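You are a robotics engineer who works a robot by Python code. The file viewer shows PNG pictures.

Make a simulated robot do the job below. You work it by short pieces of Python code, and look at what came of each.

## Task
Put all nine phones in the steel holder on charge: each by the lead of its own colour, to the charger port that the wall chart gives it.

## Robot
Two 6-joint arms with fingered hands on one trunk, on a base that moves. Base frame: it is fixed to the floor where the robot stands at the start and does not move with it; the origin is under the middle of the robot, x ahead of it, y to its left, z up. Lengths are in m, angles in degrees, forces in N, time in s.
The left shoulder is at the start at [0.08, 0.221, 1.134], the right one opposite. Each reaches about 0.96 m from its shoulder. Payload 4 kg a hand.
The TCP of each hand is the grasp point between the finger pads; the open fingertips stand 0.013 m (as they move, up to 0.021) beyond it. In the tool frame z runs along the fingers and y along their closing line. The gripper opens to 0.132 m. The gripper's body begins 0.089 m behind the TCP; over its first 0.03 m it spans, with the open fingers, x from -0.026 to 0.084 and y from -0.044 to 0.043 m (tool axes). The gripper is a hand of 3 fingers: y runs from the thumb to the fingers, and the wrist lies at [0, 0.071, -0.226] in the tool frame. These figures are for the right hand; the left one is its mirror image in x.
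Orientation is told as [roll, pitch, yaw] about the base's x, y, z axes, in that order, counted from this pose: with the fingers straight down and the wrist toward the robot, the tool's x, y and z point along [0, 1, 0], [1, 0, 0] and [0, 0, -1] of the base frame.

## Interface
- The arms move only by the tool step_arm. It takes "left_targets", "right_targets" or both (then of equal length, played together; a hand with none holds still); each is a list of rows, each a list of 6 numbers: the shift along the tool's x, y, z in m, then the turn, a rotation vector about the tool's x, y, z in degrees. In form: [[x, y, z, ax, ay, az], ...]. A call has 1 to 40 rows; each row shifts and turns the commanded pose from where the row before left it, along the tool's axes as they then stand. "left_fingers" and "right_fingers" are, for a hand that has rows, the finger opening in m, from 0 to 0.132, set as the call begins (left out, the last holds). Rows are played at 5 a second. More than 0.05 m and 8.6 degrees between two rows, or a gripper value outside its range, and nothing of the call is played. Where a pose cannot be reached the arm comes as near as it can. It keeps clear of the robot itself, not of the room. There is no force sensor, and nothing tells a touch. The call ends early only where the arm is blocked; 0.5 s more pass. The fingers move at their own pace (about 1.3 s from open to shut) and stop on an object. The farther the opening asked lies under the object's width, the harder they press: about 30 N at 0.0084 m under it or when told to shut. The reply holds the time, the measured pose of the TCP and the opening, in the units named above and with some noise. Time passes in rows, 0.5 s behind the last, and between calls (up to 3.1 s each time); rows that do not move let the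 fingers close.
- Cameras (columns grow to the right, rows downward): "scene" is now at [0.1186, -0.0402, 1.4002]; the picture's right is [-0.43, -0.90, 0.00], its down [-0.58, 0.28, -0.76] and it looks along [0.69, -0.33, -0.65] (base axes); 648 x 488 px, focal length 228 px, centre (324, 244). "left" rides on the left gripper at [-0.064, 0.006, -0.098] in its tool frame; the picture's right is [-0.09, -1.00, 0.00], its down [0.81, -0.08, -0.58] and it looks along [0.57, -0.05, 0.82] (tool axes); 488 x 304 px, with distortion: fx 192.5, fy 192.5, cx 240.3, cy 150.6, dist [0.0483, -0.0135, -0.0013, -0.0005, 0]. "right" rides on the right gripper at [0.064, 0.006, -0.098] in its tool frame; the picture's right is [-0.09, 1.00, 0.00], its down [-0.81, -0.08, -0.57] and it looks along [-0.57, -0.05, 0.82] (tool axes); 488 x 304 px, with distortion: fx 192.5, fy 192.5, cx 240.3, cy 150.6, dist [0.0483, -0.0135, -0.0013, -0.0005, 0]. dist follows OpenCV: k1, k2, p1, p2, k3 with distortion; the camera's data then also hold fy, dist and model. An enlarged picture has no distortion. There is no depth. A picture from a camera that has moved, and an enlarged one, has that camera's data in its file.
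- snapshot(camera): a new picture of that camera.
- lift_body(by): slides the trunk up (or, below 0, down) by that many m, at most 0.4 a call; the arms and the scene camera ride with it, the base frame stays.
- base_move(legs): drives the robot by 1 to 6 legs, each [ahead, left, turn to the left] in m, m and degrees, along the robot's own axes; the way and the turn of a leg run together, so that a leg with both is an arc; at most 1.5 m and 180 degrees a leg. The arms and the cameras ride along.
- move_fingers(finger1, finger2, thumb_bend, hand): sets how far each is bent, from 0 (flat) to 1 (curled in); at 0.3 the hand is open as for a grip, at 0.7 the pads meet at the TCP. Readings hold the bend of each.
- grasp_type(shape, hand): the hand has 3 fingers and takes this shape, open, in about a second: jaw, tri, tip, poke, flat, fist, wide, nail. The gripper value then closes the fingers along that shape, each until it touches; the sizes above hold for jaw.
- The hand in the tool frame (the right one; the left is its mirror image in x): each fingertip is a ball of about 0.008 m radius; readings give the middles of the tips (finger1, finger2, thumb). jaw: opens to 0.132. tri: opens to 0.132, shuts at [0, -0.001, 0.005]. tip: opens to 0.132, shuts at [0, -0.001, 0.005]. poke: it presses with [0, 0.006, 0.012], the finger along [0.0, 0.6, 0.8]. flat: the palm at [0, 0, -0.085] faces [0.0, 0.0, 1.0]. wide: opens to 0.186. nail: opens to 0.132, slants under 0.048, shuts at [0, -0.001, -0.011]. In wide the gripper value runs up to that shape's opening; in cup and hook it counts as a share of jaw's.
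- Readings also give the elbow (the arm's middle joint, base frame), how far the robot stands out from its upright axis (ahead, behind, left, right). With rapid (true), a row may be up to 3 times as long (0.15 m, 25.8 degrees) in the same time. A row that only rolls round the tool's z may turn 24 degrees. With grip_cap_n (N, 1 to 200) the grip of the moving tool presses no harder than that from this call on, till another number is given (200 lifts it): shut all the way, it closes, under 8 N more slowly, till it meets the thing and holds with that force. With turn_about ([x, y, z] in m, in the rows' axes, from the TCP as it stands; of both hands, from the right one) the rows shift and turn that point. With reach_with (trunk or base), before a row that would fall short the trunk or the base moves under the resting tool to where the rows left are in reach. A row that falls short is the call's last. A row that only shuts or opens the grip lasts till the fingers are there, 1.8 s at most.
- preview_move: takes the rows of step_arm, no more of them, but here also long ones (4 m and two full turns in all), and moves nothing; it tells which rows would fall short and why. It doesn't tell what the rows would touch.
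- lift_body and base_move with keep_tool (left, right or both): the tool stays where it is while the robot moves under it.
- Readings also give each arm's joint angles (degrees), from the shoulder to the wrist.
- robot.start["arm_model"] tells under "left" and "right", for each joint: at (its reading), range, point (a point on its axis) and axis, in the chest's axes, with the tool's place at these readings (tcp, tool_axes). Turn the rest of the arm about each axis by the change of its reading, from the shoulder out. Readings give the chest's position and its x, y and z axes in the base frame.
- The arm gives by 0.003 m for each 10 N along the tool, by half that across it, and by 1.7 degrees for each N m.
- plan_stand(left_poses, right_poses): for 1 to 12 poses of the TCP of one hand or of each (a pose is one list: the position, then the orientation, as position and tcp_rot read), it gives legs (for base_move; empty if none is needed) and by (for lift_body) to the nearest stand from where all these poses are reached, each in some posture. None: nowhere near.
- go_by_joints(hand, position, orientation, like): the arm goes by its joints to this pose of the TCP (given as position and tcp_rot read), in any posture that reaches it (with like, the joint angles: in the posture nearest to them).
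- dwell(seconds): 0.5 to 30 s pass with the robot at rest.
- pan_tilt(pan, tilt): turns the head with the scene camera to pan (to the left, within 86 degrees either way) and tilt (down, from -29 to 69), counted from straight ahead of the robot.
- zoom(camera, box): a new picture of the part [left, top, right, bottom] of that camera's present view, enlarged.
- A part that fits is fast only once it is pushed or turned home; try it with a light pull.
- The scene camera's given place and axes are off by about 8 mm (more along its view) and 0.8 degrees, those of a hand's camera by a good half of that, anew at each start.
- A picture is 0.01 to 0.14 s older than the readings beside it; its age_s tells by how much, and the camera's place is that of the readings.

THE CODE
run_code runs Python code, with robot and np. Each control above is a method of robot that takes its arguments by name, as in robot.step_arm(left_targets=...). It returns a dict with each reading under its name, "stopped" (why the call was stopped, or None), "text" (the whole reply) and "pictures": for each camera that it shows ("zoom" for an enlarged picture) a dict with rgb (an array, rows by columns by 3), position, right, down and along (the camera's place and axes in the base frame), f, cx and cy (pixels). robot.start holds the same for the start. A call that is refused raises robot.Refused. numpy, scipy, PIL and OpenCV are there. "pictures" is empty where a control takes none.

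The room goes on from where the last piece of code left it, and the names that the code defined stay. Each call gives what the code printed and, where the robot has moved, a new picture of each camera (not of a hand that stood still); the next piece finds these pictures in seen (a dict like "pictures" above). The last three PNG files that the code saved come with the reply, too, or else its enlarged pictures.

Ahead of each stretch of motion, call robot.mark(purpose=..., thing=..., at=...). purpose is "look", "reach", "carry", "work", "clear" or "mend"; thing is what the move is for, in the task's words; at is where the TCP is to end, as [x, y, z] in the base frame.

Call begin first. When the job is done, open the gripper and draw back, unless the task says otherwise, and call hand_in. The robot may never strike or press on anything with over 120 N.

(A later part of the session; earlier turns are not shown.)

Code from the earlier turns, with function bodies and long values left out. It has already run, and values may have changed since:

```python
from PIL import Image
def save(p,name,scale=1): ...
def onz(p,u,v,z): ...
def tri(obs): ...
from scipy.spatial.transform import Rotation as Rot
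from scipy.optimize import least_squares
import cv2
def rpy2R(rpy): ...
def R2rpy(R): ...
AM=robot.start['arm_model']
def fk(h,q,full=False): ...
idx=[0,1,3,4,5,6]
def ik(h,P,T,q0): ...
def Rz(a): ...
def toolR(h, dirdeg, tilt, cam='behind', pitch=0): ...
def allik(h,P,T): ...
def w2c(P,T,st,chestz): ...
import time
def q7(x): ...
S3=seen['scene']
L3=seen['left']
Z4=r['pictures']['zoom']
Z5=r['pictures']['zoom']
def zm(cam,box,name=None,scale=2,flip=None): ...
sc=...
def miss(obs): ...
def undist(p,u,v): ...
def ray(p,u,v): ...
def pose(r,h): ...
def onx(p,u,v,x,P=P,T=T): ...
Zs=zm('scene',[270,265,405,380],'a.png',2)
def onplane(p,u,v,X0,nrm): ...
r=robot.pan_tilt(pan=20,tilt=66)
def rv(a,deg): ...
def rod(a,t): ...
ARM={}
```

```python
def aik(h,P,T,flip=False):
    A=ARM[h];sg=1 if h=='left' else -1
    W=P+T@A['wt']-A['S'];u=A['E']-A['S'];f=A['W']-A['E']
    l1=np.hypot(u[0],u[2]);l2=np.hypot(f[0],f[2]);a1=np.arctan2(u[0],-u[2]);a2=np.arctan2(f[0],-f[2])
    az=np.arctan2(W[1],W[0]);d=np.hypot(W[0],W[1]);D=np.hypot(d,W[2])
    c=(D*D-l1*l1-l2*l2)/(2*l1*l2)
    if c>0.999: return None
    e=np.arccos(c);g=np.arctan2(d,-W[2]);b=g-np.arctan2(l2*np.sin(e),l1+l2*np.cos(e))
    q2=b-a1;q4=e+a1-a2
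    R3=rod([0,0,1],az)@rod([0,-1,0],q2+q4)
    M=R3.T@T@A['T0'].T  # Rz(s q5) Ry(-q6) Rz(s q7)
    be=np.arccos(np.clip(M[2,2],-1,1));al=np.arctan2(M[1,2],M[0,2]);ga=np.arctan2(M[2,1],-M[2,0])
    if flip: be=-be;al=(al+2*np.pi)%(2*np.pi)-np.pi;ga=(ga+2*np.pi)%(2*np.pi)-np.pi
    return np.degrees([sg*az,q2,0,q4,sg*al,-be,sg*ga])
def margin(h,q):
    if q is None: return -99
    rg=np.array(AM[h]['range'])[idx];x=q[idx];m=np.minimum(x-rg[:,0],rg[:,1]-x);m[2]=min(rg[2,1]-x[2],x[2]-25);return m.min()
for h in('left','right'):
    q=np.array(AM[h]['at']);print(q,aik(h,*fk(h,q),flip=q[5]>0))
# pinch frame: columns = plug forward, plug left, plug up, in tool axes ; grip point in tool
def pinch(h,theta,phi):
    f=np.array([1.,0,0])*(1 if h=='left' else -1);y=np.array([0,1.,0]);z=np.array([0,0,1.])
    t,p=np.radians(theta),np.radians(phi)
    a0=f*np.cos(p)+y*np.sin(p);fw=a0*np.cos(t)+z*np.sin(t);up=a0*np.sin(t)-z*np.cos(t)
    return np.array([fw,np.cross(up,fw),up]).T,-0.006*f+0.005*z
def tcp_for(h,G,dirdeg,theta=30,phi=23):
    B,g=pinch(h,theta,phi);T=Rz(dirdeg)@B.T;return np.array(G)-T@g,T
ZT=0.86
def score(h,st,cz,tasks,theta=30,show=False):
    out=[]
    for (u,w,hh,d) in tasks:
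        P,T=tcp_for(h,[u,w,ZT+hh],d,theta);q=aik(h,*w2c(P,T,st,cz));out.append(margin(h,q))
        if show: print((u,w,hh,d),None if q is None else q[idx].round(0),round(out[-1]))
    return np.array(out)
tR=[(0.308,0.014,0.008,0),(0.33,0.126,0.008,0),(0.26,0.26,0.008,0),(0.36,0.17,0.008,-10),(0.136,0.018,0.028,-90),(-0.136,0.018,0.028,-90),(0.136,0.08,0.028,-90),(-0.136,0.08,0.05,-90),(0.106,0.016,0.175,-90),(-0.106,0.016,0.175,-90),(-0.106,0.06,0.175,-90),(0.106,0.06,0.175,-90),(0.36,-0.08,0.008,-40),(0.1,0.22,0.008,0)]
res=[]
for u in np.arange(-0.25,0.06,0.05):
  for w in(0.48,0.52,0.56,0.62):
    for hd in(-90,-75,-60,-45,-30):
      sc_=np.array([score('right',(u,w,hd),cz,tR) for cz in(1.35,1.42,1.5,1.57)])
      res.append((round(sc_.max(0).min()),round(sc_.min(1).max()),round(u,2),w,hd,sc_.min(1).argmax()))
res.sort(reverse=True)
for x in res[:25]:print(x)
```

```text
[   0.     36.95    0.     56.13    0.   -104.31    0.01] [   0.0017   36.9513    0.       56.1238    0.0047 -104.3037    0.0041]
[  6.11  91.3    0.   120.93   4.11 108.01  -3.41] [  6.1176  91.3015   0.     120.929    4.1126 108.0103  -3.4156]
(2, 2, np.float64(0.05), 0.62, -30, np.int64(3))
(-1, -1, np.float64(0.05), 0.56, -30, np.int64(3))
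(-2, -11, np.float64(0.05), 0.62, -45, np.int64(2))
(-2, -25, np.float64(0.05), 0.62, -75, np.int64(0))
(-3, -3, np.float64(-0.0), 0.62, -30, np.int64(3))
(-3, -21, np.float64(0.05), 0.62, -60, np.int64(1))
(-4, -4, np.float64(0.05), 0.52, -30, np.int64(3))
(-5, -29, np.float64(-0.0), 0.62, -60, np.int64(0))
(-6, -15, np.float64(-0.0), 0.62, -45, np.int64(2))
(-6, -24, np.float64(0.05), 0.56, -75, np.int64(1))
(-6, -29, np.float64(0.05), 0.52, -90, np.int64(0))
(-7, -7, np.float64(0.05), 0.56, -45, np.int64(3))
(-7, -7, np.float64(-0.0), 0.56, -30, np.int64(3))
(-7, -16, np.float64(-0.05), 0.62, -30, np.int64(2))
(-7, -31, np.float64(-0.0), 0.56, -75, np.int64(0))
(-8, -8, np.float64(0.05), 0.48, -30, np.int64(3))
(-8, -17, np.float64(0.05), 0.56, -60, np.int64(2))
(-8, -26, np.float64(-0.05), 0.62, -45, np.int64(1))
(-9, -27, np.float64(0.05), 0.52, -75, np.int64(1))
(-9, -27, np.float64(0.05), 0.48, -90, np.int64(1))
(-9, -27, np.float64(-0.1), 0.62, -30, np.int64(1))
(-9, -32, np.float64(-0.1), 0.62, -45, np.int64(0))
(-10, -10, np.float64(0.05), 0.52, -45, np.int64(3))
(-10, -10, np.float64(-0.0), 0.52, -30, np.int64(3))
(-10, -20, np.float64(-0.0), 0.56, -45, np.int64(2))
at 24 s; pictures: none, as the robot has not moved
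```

```python
for st,cz in(((-0.1,0.56,-45),1.57),((0,0.56,-45),1.5),((-0.1,0.6,-75),1.42)):
    print('right',st,cz);score('right',st,cz,tR,show=True)
tL=[(0.308,0.014,0.008,0),(0.33,0.126,0.008,0),(0.26,0.26,0.008,0),(0.39,-0.153,0.008,-90),(0.377,0.258,0.008,90),(0.136,0.018,0.028,-90),(-0.136,0.018,0.028,-90),(0.106,0.016,0.175,-90),(-0.106,0.016,0.175,-90),(0.36,-0.08,0.008,-40),(0.1,0.22,0.008,0),(-0.14,0.2,0.008,180),(0.1,0.2,0.008,180)]
for st,cz in(((-0.1,0.56,-45),1.57),((-0.05,0.56,-90),1.55),((-0.05,0.56,-90),1.42)):
    print('left',st,cz);score('left',st,cz,tL,show=True)
```

```text
right (-0.1, 0.56, -45) 1.57
(0.308, 0.014, 0.008, 0) [-12.  26.  42. -37. -43. -68.] 17
(0.33, 0.126, 0.008, 0) [-25.  19.  53. -38. -54. -58.] 28
(0.26, 0.26, 0.008, 0) [-41.   1.  76. -39. -68. -49.] 47
(0.36, 0.17, 0.008, -10) [-33.  25.  44. -42. -63. -41.] 19
(0.136, 0.018, 0.028, -90) [ -14.   16.   60.  -27. -103.    2.] 12
(-0.136, 0.018, 0.028, -90) [ 18. -15.  95. -37. -90. -26.] 25
(0.136, 0.08, 0.028, -90) [ -21.   11.   67.  -24. -108.    7.] 7
(-0.136, 0.08, 0.05, -90) [ 10. -23. 105. -36. -95. -21.] 20
(0.106, 0.016, 0.175, -90) [ -11.    9.   94.  -35. -125.  -16.] -10
(-0.106, 0.016, 0.175, -90) [  12.  -14.  119.  -40. -112.  -38.] 3
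(-0.106, 0.06, 0.175, -90) [   7.  -19.  123.  -39. -115.  -33.] 0
(0.106, 0.06, 0.175, -90) [ -16.    6.   98.  -33. -129.  -11.] -14
(0.36, -0.08, 0.008, -40) None -99
(0.1, 0.22, 0.008, 0) [-28. -21.  97. -38. -59. -59.] 45
right (0, 0.56, -45) 1.5
(0.308, 0.014, 0.008, 0) [ -5.   6.  82. -24. -58. -90.] 57
(0.33, 0.126, 0.008, 0) [-20.  -1.  90. -31. -66. -75.] 49
(0.26, 0.26, 0.008, 0) [-40. -16. 105. -36. -76. -57.] 39
(0.36, 0.17, 0.008, -10) [-30.   3.  86. -36. -77. -57.] 38
(0.136, 0.018, 0.028, -90) [  -6.    0.   92.  -33. -113.  -14.] 2
(-0.136, 0.018, 0.028, -90) [ 39. -21. 112. -38. -85. -49.] 30
(0.136, 0.08, 0.028, -90) [ -14.   -5.   98.  -30. -118.   -7.] -3
(-0.136, 0.08, 0.05, -90) [ 37. -31. 122. -38. -86. -48.] 25
(0.106, 0.016, 0.175, -90) [  -3.    0.  117.  -44. -131.  -35.] -16
(-0.106, 0.016, 0.175, -90) [  32.  -17.  134.  -41. -109.  -61.] 6
(-0.106, 0.06, 0.175, -90) [  29.  -24.  139.  -41. -109.  -57.] 6
(0.106, 0.06, 0.175, -90) [  -8.   -4.  122.  -43. -135.  -30.] -20
(0.36, -0.08, 0.008, -40) [ -8.  28.  50. -39. -73. -44.] 25
(0.1, 0.22, 0.008, 0) [-15. -38. 118. -32. -55. -74.] 28
right (-0.1, 0.6, -75) 1.42
(0.308, 0.014, 0.008, 0) None -99
(0.33, 0.126, 0.008, 0) [-48.  39.  46. -31. -61. -75.] 21
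(0.26, 0.26, 0.008, 0) [-58.  16.  82. -32. -78. -73.] 37
(0.36, 0.17, 0.008, -10) [-54.  43.  37. -37. -67. -57.] 12
(0.136, 0.018, 0.028, -90) [ -39.   40.   48.  -31. -110.   -8.] 5
(-0.136, 0.018, 0.028, -90) [ -16.    7.   98.  -40. -111.  -39.] 4
(0.136, 0.08, 0.028, -90) [ -44.   32.   61.  -30. -118.   -7.] -3
(-0.136, 0.08, 0.05, -90) [ -21.   -0.  110.  -41. -118.  -38.] -3
(0.106, 0.016, 0.175, -90) [ -37.   37.   76.  -41. -131.  -28.] -16
(-0.106, 0.016, 0.175, -90) [ -19.   17.  111.  -49. -130.  -54.] -15
(-0.106, 0.06, 0.175, -90) [ -23.   12.  117.  -51. -133.  -54.] -18
(0.106, 0.06, 0.175, -90) [ -40.   33.   84.  -42. -135.  -28.] -20
(0.36, -0.08, 0.008, -40) None -99
(0.1, 0.22, 0.008, 0) [-44.  -4. 107. -26. -75. -87.] 40
left (-0.1, 0.56, -45) 1.57
(0.308, 0.014, 0.008, 0) None -99
(0.33, 0.126, 0.008, 0) None -99
(0.26, 0.26, 0.008, 0) [ -38.   18.   54.  -15. -107.   26.] 8
(0.39, -0.153, 0.008, -90) None -99
(0.377, 0.258, 0.008, 90) None -99
(0.136, 0.018, 0.028, -90) None -99
(-0.136, 0.018, 0.028, -90) None -99
(0.106, 0.016, 0.175, -90) [-52.  29.  65. -38. -88. -51.] 27
(-0.106, 0.016, 0.175, -90) [-72.  44.  39. -37. -92. -29.] 14
(0.36, -0.08, 0.008, -40) None -99
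(0.1, 0.22, 0.008, 0) [ -56.   29.   36.   -3. -103.   44.] 11
(-0.14, 0.2, 0.008, 180) [ -68.   11.   64.   -8.  -37. -120.] 39
(0.1, 0.2, 0.008, 180) [ -35.    6.   70.   23.  -43. -170.] 2
left (-0.05, 0.56, -90) 1.55
(0.308, 0.014, 0.008, 0) [   5.   32.   35.  -13. -103.   29.] 10
(0.33, 0.126, 0.008, 0) [  10.    8.   71.  -17. -113.   21.] 2
(0.26, 0.26, 0.008, 0) [   1.  -13.   94.  -11. -117.   31.] -2
(0.39, -0.153, 0.008, -90) None -99
(0.377, 0.258, 0.008, 90) [  41.    6.   74.   21. -111.   84.] 4
(0.136, 0.018, 0.028, -90) [-15.   2.  82. -38. -85. -39.] 30
(-0.136, 0.018, 0.028, -90) [-45.  28.  46. -33. -94.  -9.] 21
(0.106, 0.016, 0.175, -90) [ -19.    3.  105.  -40. -106.  -51.] 9
(-0.106, 0.016, 0.175, -90) [ -42.   20.   83.  -38. -116.  -28.] -1
(0.36, -0.08, 0.008, -40) None -99
(0.1, 0.22, 0.008, 0) [ -26.   -2.   83.    7. -118.   60.] -3
(-0.14, 0.2, 0.008, 180) [-46.  -9.  90. -24. -50. -90.] 57
(0.1, 0.2, 0.008, 180) [   4.  -23.  101.   17.  -43. -160.] 12
left (-0.05, 0.56, -90) 1.42
(0.308, 0.014, 0.008, 0) [   5.   24.   71.  -17. -130.   21.] -15
(0.33, 0.126, 0.008, 0) [  10.    6.   95.  -22. -135.   12.] -20
(0.26, 0.26, 0.008, 0) [   1.  -15.  117.  -15. -138.   25.] -23
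(0.39, -0.153, 0.008, -90) [ 16.  31.  60. -34. -72. -68.] 35
(0.377, 0.258, 0.008, 90) [  41.    4.   98.   27. -132.   95.] -17
(0.136, 0.018, 0.028, -90) [ -15.    1.  104.  -39. -102.  -52.] 13
(-0.136, 0.018, 0.028, -90) [ -45.   23.   75.  -36. -114.  -23.] 1
(0.106, 0.016, 0.175, -90) [ -19.   11.  119.  -47. -122.  -67.] -7
(-0.106, 0.016, 0.175, -90) [ -42.   26.   96.  -47. -131.  -44.] -16
(0.36, -0.08, 0.008, -40) [   8.   29.   63.  -35. -107.  -22.] 8
(0.1, 0.22, 0.008, 0) [ -26.   -3.  106.   10. -140.   65.] -25
(-0.14, 0.2, 0.008, 180) [ -46.  -10.  113.  -19.  -70. -100.] 34
(0.1, 0.2, 0.008, 180) [   4.  -25.  125.   13.  -64. -153.] 19
at 24 s; pictures: none, as the robot has not moved
```

```python
tR=[(0.308,0.014,0.008,0),(0.33,0.126,0.008,0),(0.26,0.26,0.008,0),(0.36,0.17,0.008,-10),(0.136,0.018,0.028,-90),(-0.136,0.018,0.028,-90),(0.136,0.06,0.04,-90),(-0.136,0.06,0.04,-90)]
tLi=[(u,w,hh,-90) for u in(-0.106,0.106) for w in(0.016,0.06) for hh in(0.084,0.175)]
tLp=[(-0.14,0.12,0.008,180),(-0.14,0.26,0.008,180),(0.1,0.2,0.008,-150),(0.3,0.0,0.008,-120),(0.39,-0.153,0.008,-90),(-0.068,0.018,0.028,-90)]
res=[]
czs=(1.36,1.42,1.48,1.53,1.575)
for u in np.arange(-0.2,0.03,0.04):
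  for w in(0.48,0.51,0.54,0.58):
    for hd in(-90,-80,-70,-60,-50,-40):
      a=np.array([score('right',(u,w,hd),cz,tR,35) for cz in czs]).min(1)
      b=np.array([score('left',(u,w,hd),cz,tLi,35) for cz in czs]).min(1)
      c=np.array([score('left',(u,w,hd),cz,tLp,35) for cz in czs])
      res.append((int(min(a.max(),b.max(),c.max(0).min())),int(a.max()),czs[a.argmax()],int(b.max()),czs[b.argmax()],int(c.max(0).min()),float(round(u,2)),w,hd))
res.sort(reverse=True)
for x in res[:30]:print(x)
```

```text
(7, 7, 1.575, 7, 1.575, 23, -0.08, 0.51, -60)
(6, 7, 1.575, 6, 1.575, 21, -0.04, 0.51, -60)
(5, 5, 1.575, 9, 1.575, 8, -0.12, 0.48, -50)
(5, 5, 1.53, 5, 1.575, 23, -0.04, 0.54, -70)
(4, 9, 1.575, 4, 1.53, 12, -0.04, 0.54, -60)
(4, 6, 1.575, 4, 1.575, 24, -0.08, 0.48, -60)
(4, 5, 1.575, 4, 1.575, 23, -0.04, 0.48, -60)
(4, 5, 1.575, 4, 1.575, 19, 0.0, 0.48, -60)
(4, 4, 1.575, 8, 1.575, 16, -0.08, 0.48, -50)
(3, 9, 1.575, 3, 1.575, 22, 0.0, 0.51, -70)
(3, 4, 1.575, 3, 1.575, 21, -0.04, 0.51, -70)
(3, 4, 1.53, 3, 1.575, 26, -0.08, 0.51, -70)
(3, 3, 1.575, 7, 1.575, 20, -0.04, 0.48, -50)
(3, 3, 1.53, 10, 1.575, 4, -0.08, 0.54, -60)
(3, 3, 1.53, 8, 1.575, 16, -0.12, 0.51, -60)
(3, 3, 1.53, 4, 1.53, 13, -0.04, 0.58, -70)
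(2, 8, 1.53, 2, 1.575, 21, 0.0, 0.54, -80)
(2, 5, 1.575, 5, 1.53, 2, -0.04, 0.51, -50)
(2, 4, 1.575, 2, 1.53, 19, 0.0, 0.48, -50)
(2, 2, 1.48, 10, 1.575, 6, -0.08, 0.58, -70)
(1, 7, 1.575, 1, 1.53, 19, 0.0, 0.51, -60)
(1, 2, 1.53, 1, 1.575, 26, -0.08, 0.48, -70)
(1, 1, 1.48, 5, 1.575, 24, -0.04, 0.58, -80)
(1, 1, 1.48, 2, 1.575, 21, -0.04, 0.54, -80)
(0, 12, 1.575, 0, 1.53, 17, 0.0, 0.54, -70)
(0, 8, 1.575, 0, 1.575, 25, -0.04, 0.48, -70)
(0, 7, 1.575, 0, 1.575, 19, 0.0, 0.48, -70)
(0, 6, 1.575, 0, 1.48, 9, 0.0, 0.51, -50)
(0, 6, 1.53, 0, 1.575, 25, -0.04, 0.51, -80)
(0, 5, 1.53, 0, 1.575, 18, 0.0, 0.51, -80)
at 24 s; pictures: none, as the robot has not moved
```

```python
print('panel foot',onz(Zs,830/2,965/2,0.0))
for st,cz in(((-0.07,0.51,-60),1.565),):
    score('right',st,cz,tR+[(0.3,0.1,0.12,0),(0.3,0.1,0.45,0),(0.4,0.0,0.45,0),(0.1,0.15,0.2,-60)],35,show=True)
    score('left',st,cz,tLi+tLp,35,show=True)
qa=q7([6.1,91.5,120.4,4.1,108.2,-3.4])
for qb in([-5,0,110,-30,-80,-70],[0,5,115,-25,-90,-80],[15,0,115,-25,-90,-80]):
  qb=q7(qb);pa=fk('right',qa)[0];pb,Tb=fk('right',qb);print(pb+[0,0,1.565],R2rpy(Tb))
  dev=[]
  for s in np.linspace(0,1,11):
    p=fk('right',qa+s*(qb-qa))[0];d=(pb-pa)/np.linalg.norm(pb-pa);dev.append((p.round(2).tolist(),round(float(np.linalg.norm(np.cross(p-pa,d))),2)))
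  print(dev)
```

```text
panel foot [ 0.5062 -0.3339  0.    ]
(0.308, 0.014, 0.008, 0) [-29.  25.  43. -37. -41. -63.] 18
(0.33, 0.126, 0.008, 0) [-42.  19.  52. -40. -51. -53.] 27
(0.26, 0.26, 0.008, 0) [-59.   2.  74. -40. -65. -43.] 48
(0.36, 0.17, 0.008, -10) [-51.  25.  42. -44. -60. -34.] 17
(0.136, 0.018, 0.028, -90) [ -34.   17.   59.  -29. -103.    9.] 12
(-0.136, 0.018, 0.028, -90) [ -5. -17.  97. -38. -91. -16.] 24
(0.136, 0.06, 0.04, -90) [ -39.   13.   66.  -27. -108.   11.] 7
(-0.136, 0.06, 0.04, -90) [-12. -23. 103. -37. -95. -12.] 20
(0.3, 0.1, 0.12, 0) [-38.  10.  83. -30. -67. -72.] 48
(0.3, 0.1, 0.45, 0) [ -38.   30.  115.  -30. -112.  -97.] 3
(0.4, 0.0, 0.45, 0) [-33.  45.  84. -25. -97. -93.] 18
(0.1, 0.15, 0.2, -60) [ -50.   -7.  117.  -42. -123.  -25.] -8
(-0.106, 0.016, 0.084, -90) [-68.  29.  50. -38. -91. -14.] 24
(-0.106, 0.016, 0.175, -90) [ -68.   26.   70.  -39. -105.  -25.] 10
(-0.106, 0.06, 0.084, -90) [-71.  21.  62. -37. -97. -15.] 18
(-0.106, 0.06, 0.175, -90) [ -71.   20.   79.  -40. -109.  -25.] 6
(0.106, 0.016, 0.084, -90) [-45.  10.  77. -40. -84. -37.] 31
(0.106, 0.016, 0.175, -90) [-45.  10.  93. -40. -96. -47.] 19
(0.106, 0.06, 0.084, -90) [-47.   4.  86. -40. -87. -37.] 28
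(0.106, 0.06, 0.175, -90) [-47.   4. 101. -40. -98. -47.] 17
(-0.14, 0.12, 0.008, 180) [ -58.    9.   66.   -7.  -36. -113.] 41
(-0.14, 0.26, 0.008, 180) [-71. -10.  86. -19. -41. -94.] 36
(0.1, 0.2, 0.008, -150) [ -30.  -18.   94.  -10.  -37. -109.] 48
(0.3, 0.0, 0.008, -120) [-12.  15.  58. -22. -37. -89.] 33
(0.39, -0.153, 0.008, -90) None -99
(-0.068, 0.018, 0.028, -90) [-64.  28.  40. -39. -82. -11.] 15
[ 0.5921 -0.2066  1.0863] [-39.4327 -15.295   91.5055]
[([0.23, -0.24, 0.13], 0.0), ([0.19, -0.22, 0.16], 0.04), ([0.19, -0.19, 0.22], 0.06), ([0.24, -0.17, 0.28], 0.12), ([0.35, -0.15, 0.31], 0.22), ([0.48, -0.14, 0.3], 0.32), ([0.61, -0.14, 0.21], 0.38), ([0.71, -0.15, 0.06], 0.39), ([0.75, -0.16, -0.12], 0.32), ([0.71, -0.18, -0.32], 0.18), ([0.59, -0.21, -0.48], 0.0)]
[ 0.5949 -0.2318  1.1389] [-35.7842 -17.1388  91.0609]
[([0.23, -0.24, 0.13], 0.0), ([0.18, -0.22, 0.16], 0.04), ([0.18, -0.19, 0.22], 0.05), ([0.23, -0.17, 0.29], 0.11), ([0.33, -0.16, 0.33], 0.21), ([0.47, -0.16, 0.32], 0.31), ([0.6, -0.17, 0.24], 0.38), ([0.71, -0.19, 0.1], 0.39), ([0.74, -0.2, -0.08], 0.32), ([0.7, -0.22, -0.27], 0.18), ([0.59, -0.23, -0.43], 0.0)]
[ 0.5366 -0.3551  1.0953] [-30.5473 -17.2131  74.5149]
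[([0.23, -0.24, 0.13], 0.0), ([0.19, -0.22, 0.16], 0.03), ([0.18, -0.2, 0.22], 0.03), ([0.24, -0.19, 0.29], 0.09), ([0.35, -0.19, 0.32], 0.19), ([0.48, -0.22, 0.31], 0.31), ([0.62, -0.26, 0.22], 0.38), ([0.71, -0.3, 0.06], 0.39), ([0.73, -0.34, -0.13], 0.32), ([0.66, -0.36, -0.32], 0.18), ([0.54, -0.36, -0.47], 0.0)]
at 24 s; pictures: none, as the robot has not moved
```

```python
ST={}
def upd(r):
    global ST
    ST=r;return r
def chest(r=None):
    r=r or ST
    C=np.array(r['chest axes'],float).T;U,_,V=np.linalg.svd(C);return np.array(r['chest position'],float),U@V
def q2pose(h,q):
    c,C=chest();P,T=fk(h,q);return c+C@P,C@T
def pose2q(h,P,T):
    c,C=chest();return aik(h,C.T@(P-c),C.T@T)
def gojoints(h,q):
    P,T=q2pose(h,q)
    return upd(robot.go_by_joints(hand=h,position=P.tolist(),orientation=R2rpy(T).tolist(),like=list(map(float,q))))
robot.mark(purpose='reach',thing='green lead, wide plug',at=[0.55,-0.2,1.1])
upd(robot.lift_body(by=0.15));print(ST['chest position'],ST['trunk travel left (down, up)'])
r=gojoints('left',q7([35,-5,136,-27,-92,-118]));print(r['stopped'],r['left_joint angles'],r['left_position'])
P,T=tcp_for('right',[0.22,0.16,ZT+0.2],0,35);qr=aik('right',*w2c(P,T,(-0.07,0.51,-60),1.565));print(qr,q2pose('right',qr)[0])
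try:
    r=gojoints('right',qr);print(r['text'])
except robot.Refused as e: print('refused',e)
```

```text
[0.5236, 0.2551, 1.5617] [-0.814, 0.026]
None [34.8, -5.1, 0.0, 136.4, -27.2, -92.4, -117.9] [0.9734, -0.1596, 1.1738]
[-42.2613  -3.2885   0.     112.6938 -29.9322 -82.9576 -76.5188] [ 0.5749 -0.1951  1.0631]
t: 34.6
left_position: [0.9761, -0.1596, 1.1743]
left_tcp_rot: [23.3, 0.8, -173.8]
left_gripper_width: 0.0348
left_shape: fingers
left_bend: [1.0, 0.6, 0.6]
left_fingertips: [[-0.0124, -0.0224, -0.0431], [0.0121, 0.025, 0.0045], [0.0004, -0.0252, 0.0031]]
left_joint angles: [34.8, -4.9, 0.0, 136.2, -27.3, -92.4, -118.0]
left_elbow: [0.747, 0.1651, 1.1832]
right_position: [0.576, -0.1953, 1.0627]
right_tcp_rot: [-32.7, -12.9, 37.8]
right_gripper_width: 0.132
right_shape: jaw
right_bend: [0.3, 0.3, 0.3]
right_fingertips: [[0.0115, 0.074, 0.005], [-0.012, 0.0736, 0.0046], [0.0, -0.0746, 0.0039]]
right_joint angles: [-42.0, -3.2, 0.0, 112.9, -29.6, -83.0, -76.8]
right_elbow: [0.3084, 0.1812, 1.1833]
trunk travel left (down, up): [-0.814, 0.026]
robot x, y, heading: [0.5274, 0.2611, -93.1]
stands out: [0.517, 0.29, 0.537, 0.321]
chest position: [0.5271, 0.2573, 1.5611]
chest axes: [[-0.0533, -0.9986, -0.0013], [0.9986, -0.0533, -0.0007], [0.0007, -0.0014, 1.0]]
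head pan, tilt: [19.9, 66.0]
at 35 s; pictures: scene, right, left
```

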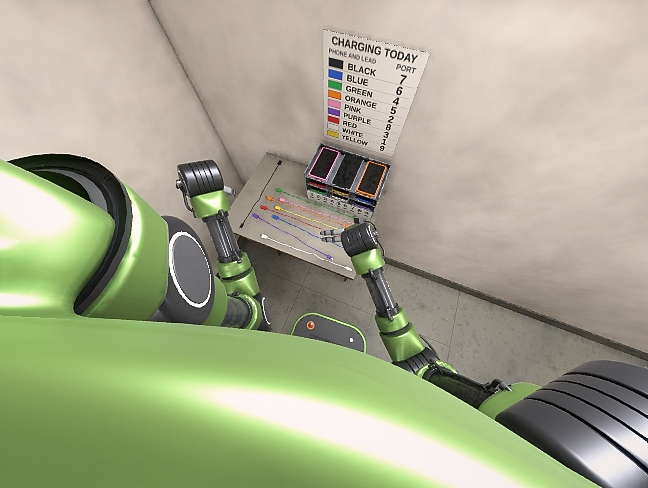

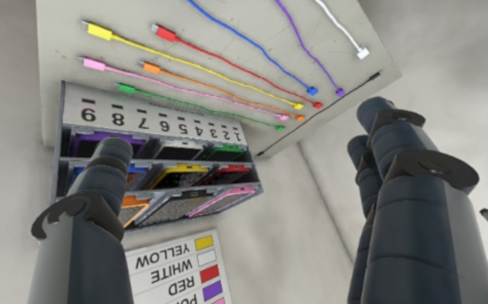

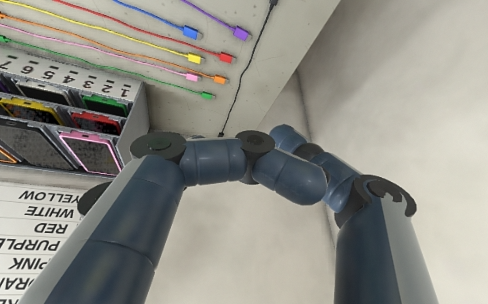

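```python
SZ={'left':(488,304),'right':(488,304),'scene':(648,488)}
def mosaic(cam,k=4,box=None):
    W,H=SZ[cam];box=box or [0,0,W,H];tw,th=W/k,H/k
    box=[max(0,box[0]),max(0,box[1]),min(W,box[2]),min(H,box[3])]
    nx=max(1,int(np.ceil((box[2]-box[0]-tw)/(tw*0.85)))+1);ny=max(1,int(np.ceil((box[3]-box[1]-th)/(th*0.85)))+1)
    xs=np.linspace(box[0],box[2]-tw,nx) if nx>1 else [(box[0]+box[2]-tw)/2]
    ys=np.linspace(box[1],box[3]-th,ny) if ny>1 else [(box[1]+box[3]-th)/2]
    tiles=[]
    for y in ys:
        for x in xs:
            x=min(max(x,0),W-tw);y=min(max(y,0),H-th)
            tiles.append(robot.zoom(camera=cam,box=[float(x),float(y),float(x+tw),float(y+th)])['pictures']['zoom'])
    return tiles
t0=time.time();tl=mosaic('right',4);print(time.time()-t0,len(tl))
for t in tl[:8]:print(t['rgb'].shape,t['f'],t['cx'],t['cy'],t['position'],t['along'],t['right'])
r=robot.snapshot(camera='right');print(r.keys(),r['text'])
```

```text
11.399123430252075 25
(308, 488, 3) 800.2 958.9 603.6 [ 0.5074 -0.1144  1.1111] [ 0.5922 -0.7106 -0.3801] [0.8058 0.5261 0.272 ]
(308, 488, 3) 793.2 595.4 605.2 [ 0.5074 -0.1144  1.1111] [ 0.5922 -0.7106 -0.3801] [0.8058 0.5261 0.272 ]
(308, 488, 3) 779.3 228.9 600.0 [ 0.5074 -0.1144  1.1111] [ 0.5922 -0.7106 -0.3801] [0.8058 0.5261 0.272 ]
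(308, 488, 3) 793.2 -137.8 605.0 [ 0.5074 -0.1144  1.1111] [ 0.5922 -0.7106 -0.3801] [0.8058 0.5261 0.272 ]
(308, 488, 3) 801.1 -503.5 604.2 [ 0.5074 -0.1144  1.1111] [ 0.5922 -0.7106 -0.3801] [0.8058 0.5261 0.272 ]
(308, 488, 3) 795.2 957.4 376.5 [ 0.5074 -0.1144  1.1111] [ 0.5922 -0.7106 -0.3801] [0.8058 0.5261 0.272 ]
(308, 488, 3) 787.7 595.1 377.8 [ 0.5074 -0.1144  1.1111] [ 0.5922 -0.7106 -0.3801] [0.8058 0.5261 0.272 ]
(308, 488, 3) 774.2 229.0 375.1 [ 0.5074 -0.1144  1.1111] [ 0.5922 -0.7106 -0.3801] [0.8058 0.5261 0.272 ]
dict_keys(['stopped', 'text', 'taken', 'pictures']) taken
at 35 s; pictures: 067_zoom.png, 068_zoom.png, 069_zoom.png
```

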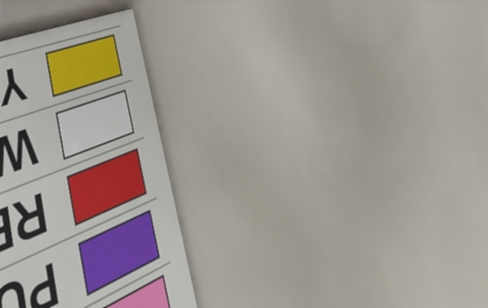

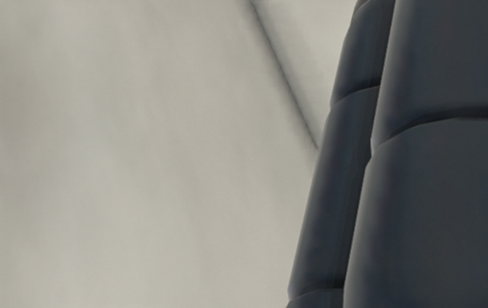

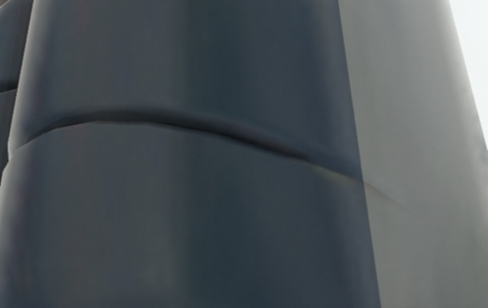

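```python
def stitch(tiles,f=None):
    f=f or float(np.mean([t['f'] for t in tiles]))
    x0=min(-t['cx']/t['f'] for t in tiles);x1=max((t['rgb'].shape[1]-t['cx'])/t['f'] for t in tiles)
    y0=min(-t['cy']/t['f'] for t in tiles);y1=max((t['rgb'].shape[0]-t['cy'])/t['f'] for t in tiles)
    W,H=int((x1-x0)*f),int((y1-y0)*f);cx,cy=-x0*f,-y0*f
    acc=np.zeros((H,W,3),np.float32);ws=np.zeros((H,W),np.float32)
    for t in tiles:
        s=f/t['f'];h,w=t['rgb'].shape[:2]
        M=np.array([[s,0,cx+(0.5-t['cx'])*s-0.5],[0,s,cy+(0.5-t['cy'])*s-0.5]])
        wt=np.outer(np.minimum(np.arange(h),np.arange(h)[::-1]).clip(0,20),np.minimum(np.arange(w),np.arange(w)[::-1]).clip(0,20)).astype(np.float32)
        ww=cv2.warpAffine(wt,M,(W,H));acc+=cv2.warpAffine(t['rgb'].astype(np.float32),M,(W,H),flags=cv2.INTER_CUBIC,borderMode=cv2.BORDER_REPLICATE)*ww[...,None];ws+=ww
    v={k:np.array(tiles[0][k]) for k in('position','right','down','along')}
    v.update(rgb=(acc/np.maximum(ws,1e-6)[...,None]).clip(0,255).astype(np.uint8),f=f,cx=cx,cy=cy)
    return v
VIEWS=[];STAND=0
def view(cam,k=4,box=None,tag=''):
    v=stitch(mosaic(cam,k,box));v.update(cam=cam,stand=STAND,tag=tag,st=ST,id=len(VIEWS));VIEWS.append(v);return v
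def camR(p):
    C=np.array([p['right'],p['down'],p['along']],float).T;U,_,V=np.linalg.svd(C);return U@V
vR0=stitch(tl);vR0.update(cam='right',stand=0,tag='R0',st=ST,id=0);VIEWS.append(vR0)
vL1=view('left',4,[0,0,340,200],'L1')
vS=view('scene',6,[225,135,400,285],'S')
for h,v in(('right',vR0),('left',vL1)):
    P,T=pose(ST,h);print(h,T.T@(v['position']-P),(T.T@camR(v)).T.round(4).tolist())
    print(' fk',q2pose(h,ST[h+'_joint angles'])[0]-P)
save(vR0,'a.png',0.7);save(vL1,'b.png');save(vS,'c.png')
print(vR0['rgb'].shape,vL1['rgb'].shape,vS['rgb'].shape)
```

```text
right [ 0.0631  0.0063 -0.0978] [[-0.0933, 0.9956, -0.0006], [-0.8137, -0.0766, -0.5763], [-0.5738, -0.0533, 0.8173]]
 fk [0.0016 0.0007 0.002 ]
left [-0.0636  0.0051 -0.0975] [[-0.0919, -0.9958, -0.0003], [0.8151, -0.075, -0.5744], [0.5719, -0.053, 0.8186]]
 fk [0.0014 0.0029 0.0014]
(1228, 1935, 3) (805, 1351, 3) (900, 1049, 3)
at 35 s; pictures: a.png, b.png, c.png
```

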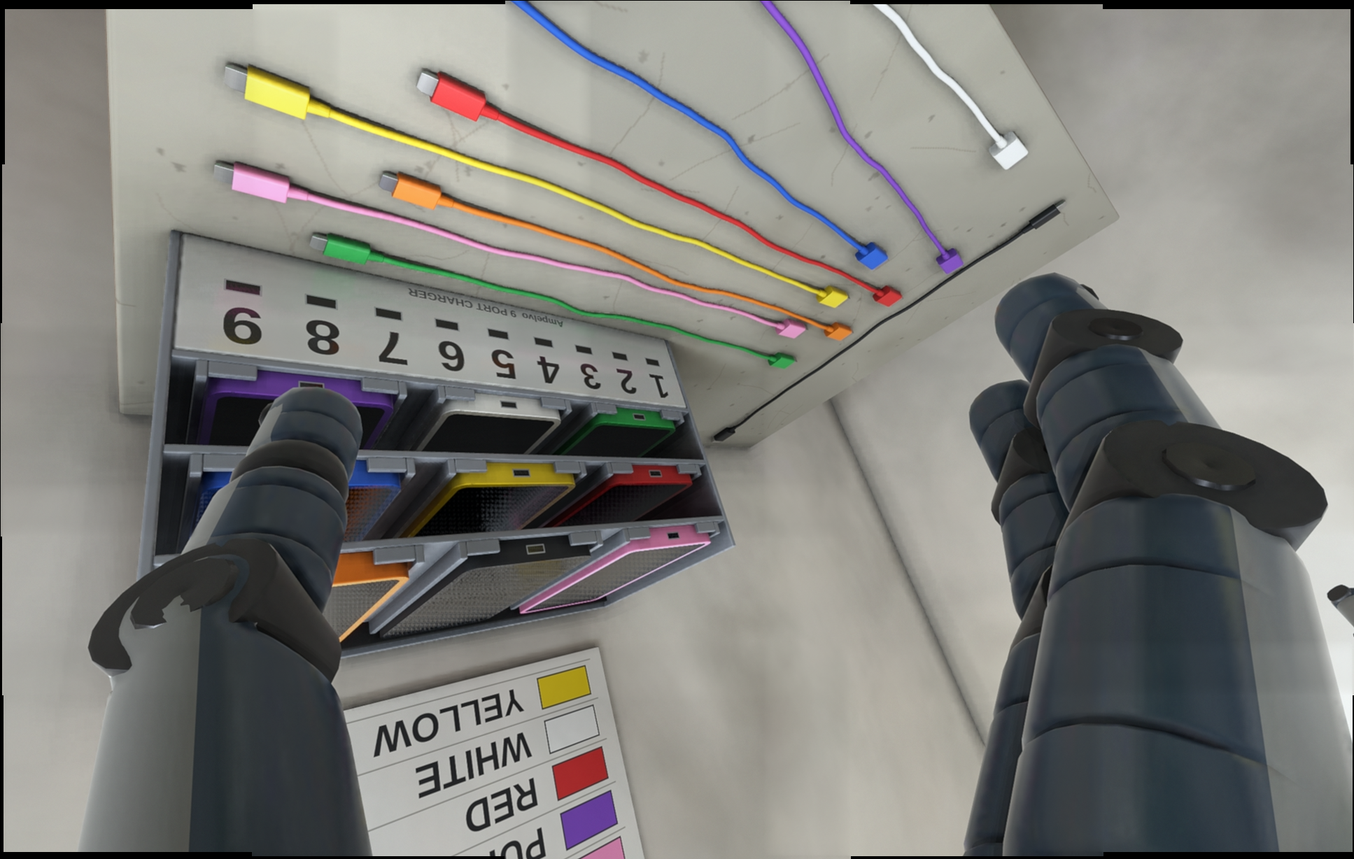

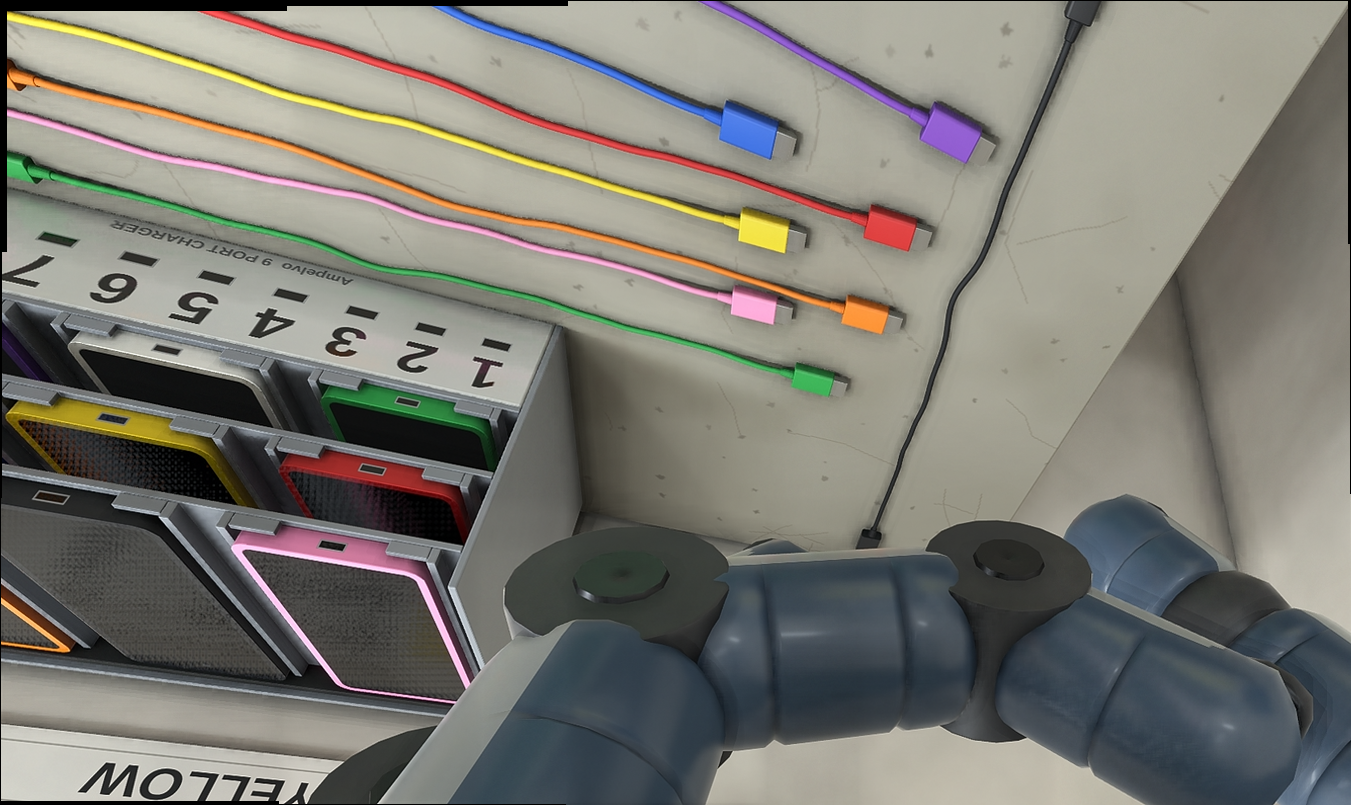

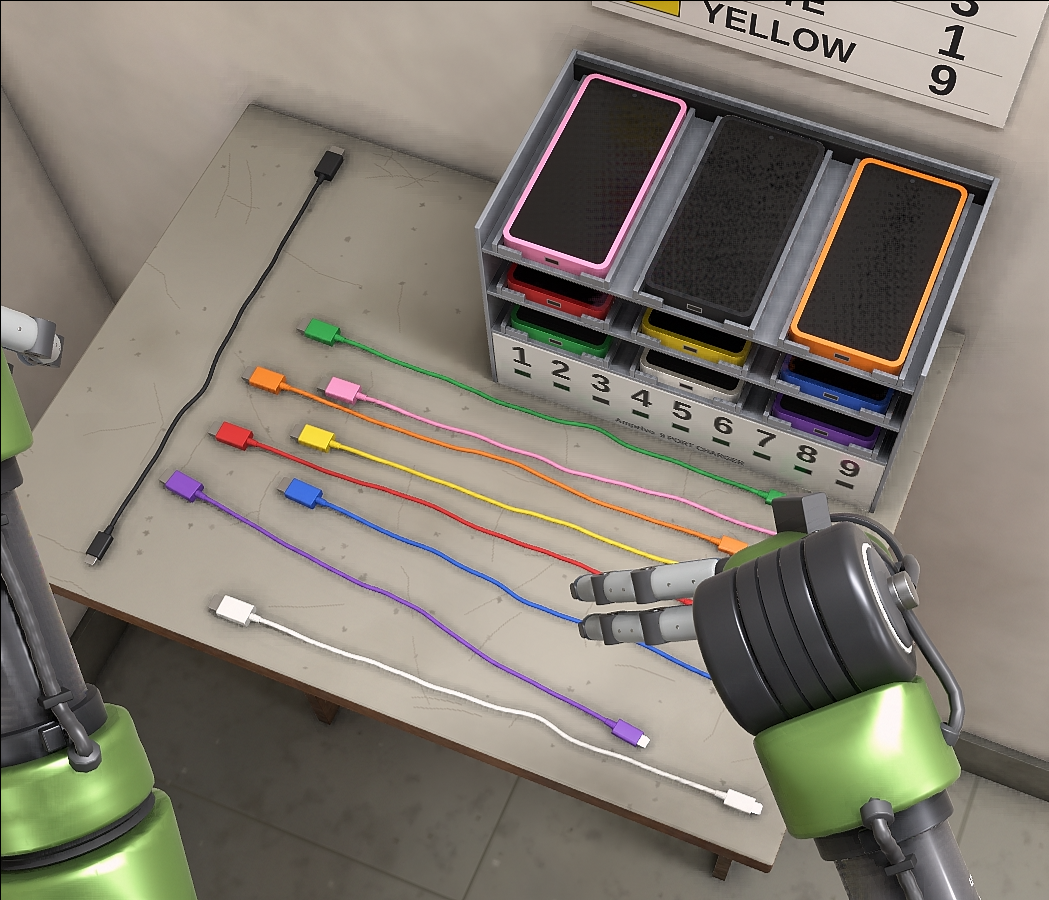

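```python
robot.mark(purpose='reach',thing='green lead, wide plug',at=[0.87,-0.27,1.06])
upd(robot.base_move(legs=[[0.15,0.102,0],[0,0,27]]));print(ST['stopped'],ST['robot x, y, heading'])
STAND=1
upd(robot.move_fingers(finger1=0.6,finger2=1.0,thumb_bend=0.6,hand='right'))
print(ST['text'])
```

```text
None [0.6167, 0.1032, -65.9]
t: 44.2
left_position: [1.2131, -0.0616, 1.1742]
left_tcp_rot: [23.3, 0.8, -146.5]
left_gripper_width: 0.0348
left_shape: fingers
left_bend: [1.0, 0.6, 0.6]
left_fingertips: [[-0.0124, -0.0224, -0.0431], [0.0121, 0.025, 0.0045], [0.0004, -0.0252, 0.0031]]
left_joint angles: [34.7, -4.9, 0.0, 136.3, -27.3, -92.4, -118.0]
left_elbow: [0.8603, 0.1215, 1.1873]
right_position: [0.8742, -0.277, 1.0635]
right_tcp_rot: [-32.8, -13.0, 64.9]
right_gripper_width: 0.0361
right_shape: fingers
right_bend: [0.6, 0.89, 0.6]
right_fingertips: [[0.0121, 0.0245, 0.0051], [-0.0125, -0.0207, -0.0211], [0.0001, -0.0259, 0.0035]]
right_joint angles: [-42.0, -3.3, 0.0, 113.1, -29.6, -83.0, -76.9]
right_elbow: [0.4656, -0.0672, 1.1843]
trunk travel left (down, up): [-0.814, 0.026]
robot x, y, heading: [0.6167, 0.1032, -65.9]
stands out: [0.491, 0.29, 0.537, 0.321]
chest position: [0.6217, 0.1021, 1.5603]
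chest axes: [[0.4102, -0.912, -0.0013], [0.912, 0.4102, -0.0007], [0.0012, -0.0009, 1.0]]
head pan, tilt: [19.9, 66.0]
at 44 s; pictures: scene, right, left
```

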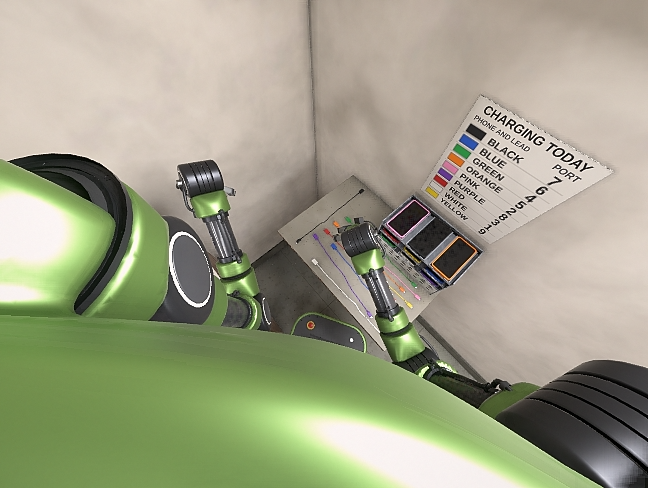

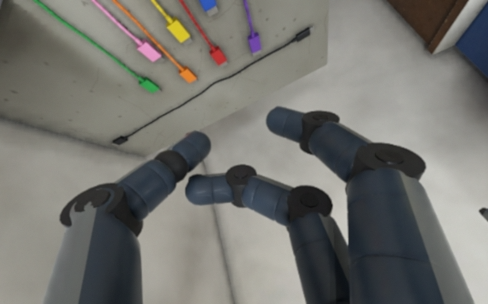

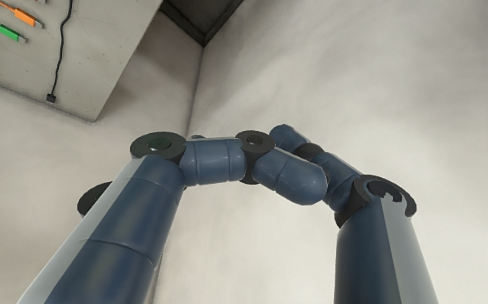

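```python
upd(robot.dwell(seconds=0.5));print(ST['right_bend'],ST['right_fingertips'],ST['right_position'],ST['right_tcp_rot'])
vR1=view('right',4,[20,0,360,230],'R1');save(vR1,'a.png')
P,T=pose(ST,'right');print(T.T@(vR1['position']-P),(T.T@camR(vR1)).T.round(4).tolist())
vS1=view('scene',6,[270,170,490,350],'S1');save(vS1,'b.png')
```

```text
[0.6, 0.94, 0.6] [[0.0121, 0.0245, 0.0051], [-0.0121, -0.0226, -0.0334], [0.0001, -0.0259, 0.0035]] [0.8743, -0.2768, 1.0635] [-32.8, -13.0, 64.9]
[ 0.0636  0.0052 -0.0988] [[-0.0904, 0.9959, -0.0014], [-0.8148, -0.0748, -0.5748], [-0.5726, -0.0508, 0.8183]]
at 45 s; pictures: scene, a.png, b.png
```

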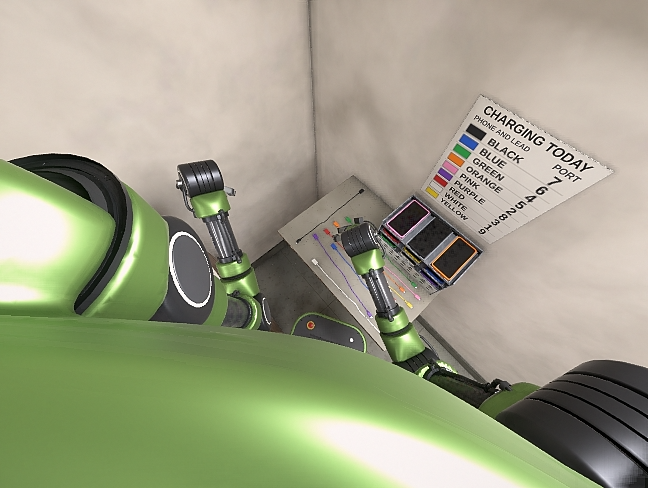

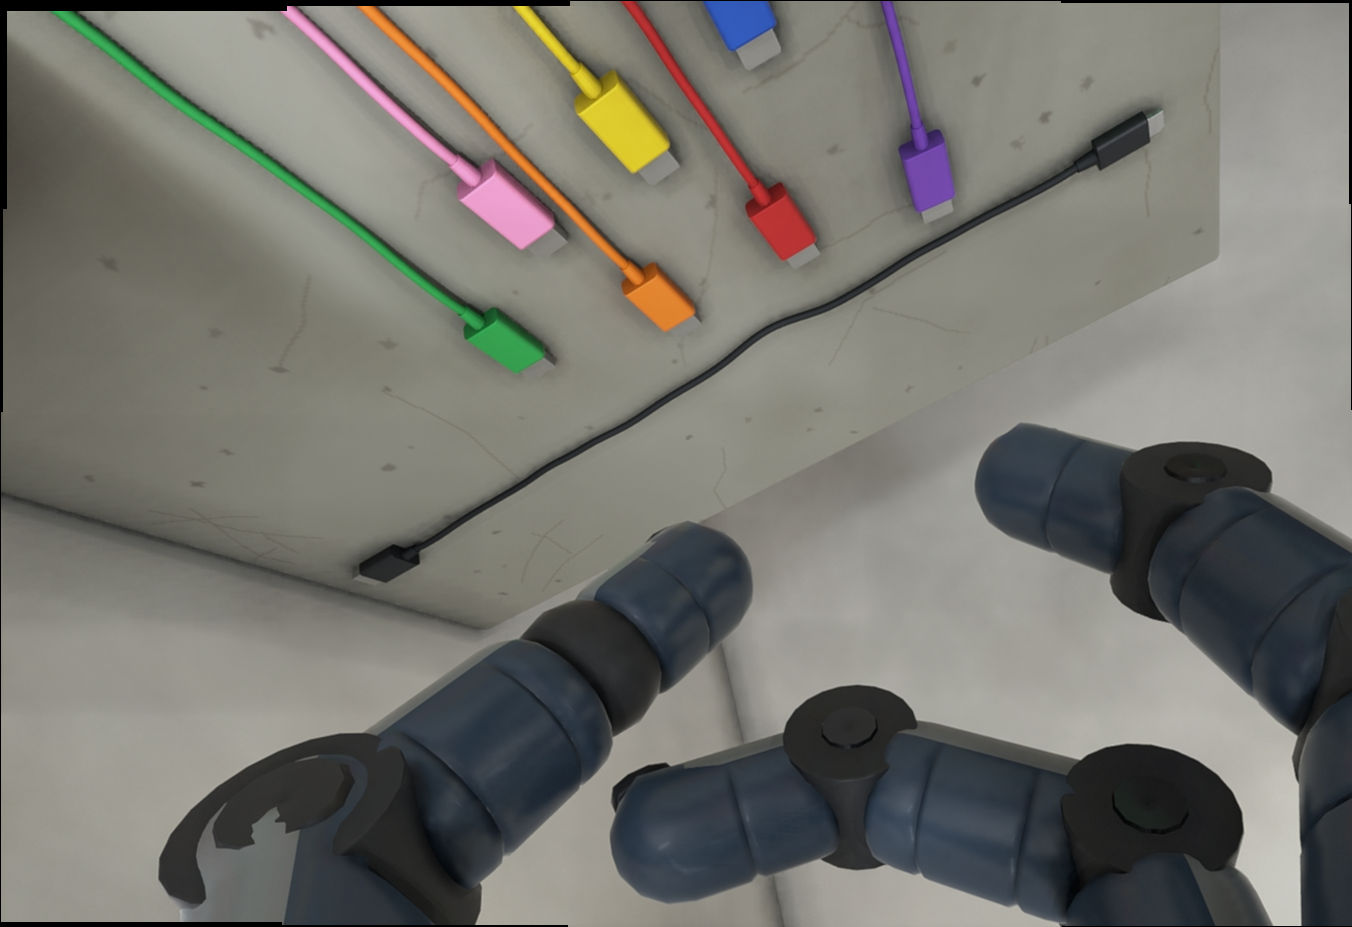

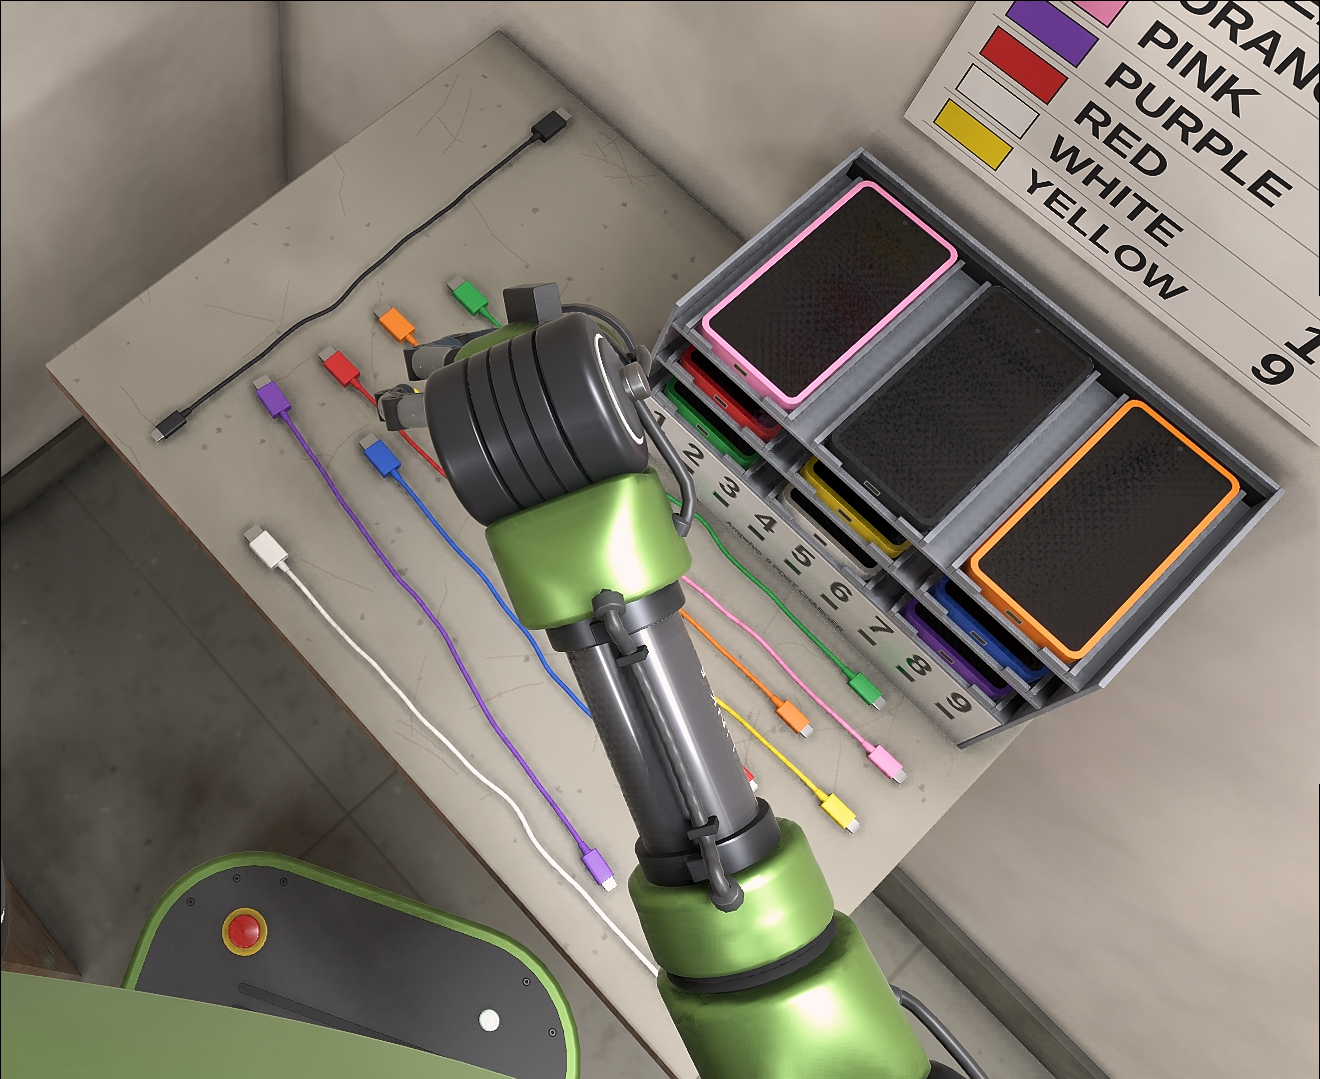

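```python
from scipy import ndimage as ndi
CAL={'left':np.zeros(6),'right':np.zeros(6),'scene':np.zeros(6)}   # shift (cam axes, m), rotvec (rad)
STD={0:np.zeros(6),1:np.zeros(6)}
def campose(v,cal=None,std=None):
    c=(cal or CAL)[v['cam']];C=camR(v) if 'C' not in v else v['C'];v['C']=C
    o=v['position']+C@c[:3];R=C@Rot.from_rotvec(c[3:]).as_matrix()
    s=(std or STD)[v['stand']];Q=Rot.from_rotvec(s[3:]).as_matrix();pv=np.array([0.64,-0.4,0.86])
    return Q@(o-pv)+pv+s[:3],Q@R
def proj(v,X,cp=None):
    o,R=cp or campose(v);Y=(np.asarray(X)-o)@R
    return np.stack([Y[...,0]/Y[...,2]*v['f']+v['cx'],Y[...,1]/Y[...,2]*v['f']+v['cy']],-1)
def vray(v,u,w,cp=None):
    o,R=cp or campose(v);d=R@np.array([(u-v['cx'])/v['f'],(w-v['cy'])/v['f'],1]);return o,d/np.linalg.norm(d)
def vplane(v,u,w,X0,n,cp=None):
    o,d=vray(v,u,w,cp);n=np.array(n,float);return o+d*((np.array(X0)-o)@n)/(d@n)
def vz(v,u,w,z): return vplane(v,u,w,[0,0,z],[0,0,1])
def ortho(v,O,e1,e2,n1,n2,res,cp=None):
    a=(np.arange(n1)+0.5)*res;b=(np.arange(n2)+0.5)*res
    X=np.array(O)+a[None,:,None]*np.array(e1)+b[:,None,None]*np.array(e2)
    uv=(proj(v,X,cp)-0.5).astype(np.float32)
    o,R=cp or campose(v);uv[((X-o)@R[:,2])<0.01]=-100
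    return cv2.remap(v['rgb'],uv[...,0],uv[...,1],cv2.INTER_LINEAR)
def show(a,name,scale=1):
    im=Image.fromarray(np.ascontiguousarray(a))
    if scale!=1: im=im.resize((int(im.width*scale),int(im.height*scale)),Image.BICUBIC)
    im.save(name)
# fingertips in the right camera
def tipfit(obs,c0):
    def f(x):
        out=[]
        for v,tip,uv in obs:
            Y=CT[v['cam']][1].T@(np.array(tip)-CT[v['cam']][0]);Y=Y-x[:3]
            out+=list((Y[:2]/Y[2]-(np.array(uv)-[v['cx'],v['cy']])/v['f'])*Y[2]*1000)
        return np.array(out)
    s=least_squares(f,np.zeros(3));return s.x,s.fun
def orth(C):U,_,V=np.linalg.svd(C);return U@V
CT={'right':(np.array([0.0638,0.0056,-0.098]),orth(np.array([[-0.092,0.9958,0],[-0.8146,-0.0755,-0.575],[-0.5728,-0.0525,0.818]]).T))}
CT['left']=(CT['right'][0]*[-1,1,1],orth(np.array([[-0.092,-0.9958,0],[0.8146,-0.0755,-0.575],[0.5728,-0.0525,0.818]]).T))
ft=vR1['st']['right_fingertips'];f0=vR0['st']['right_fingertips']
print(tipfit([(vR1,ft[0],(1040,487)),(vR1,ft[1],(679,834)),(vR1,ft[2],(690,584)),(vR0,f0[2],(316/.7,432/.7)),(vR0,f0[0],(1043/.7,320/.7)),(vR0,f0[1],(1008/.7,420/.7))],0))
print(proj(vS1,vR1['position']),proj(vS1,pose(ST,'right')[0]))
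ims=[]
for v in(vR1,vS1,vL1):
    ims.append(ortho(v,[1.2,-0.68,0.86],[-1,0,0],[0,1,0],800,1060,0.0005))
show(np.hstack(ims),'a.png',0.75)
```

```text
(array([ 0.0012, -0.0015,  0.005 ]), array([-0.8994, -1.0539,  0.3524,  1.089 ,  0.0297,  0.3151,  0.4096, -0.4927, -0.1163, -0.1477,  0.2241,  0.2902]))
[543.2789 519.1523] [447.1446 393.0435]
at 45 s; pictures: a.png
```

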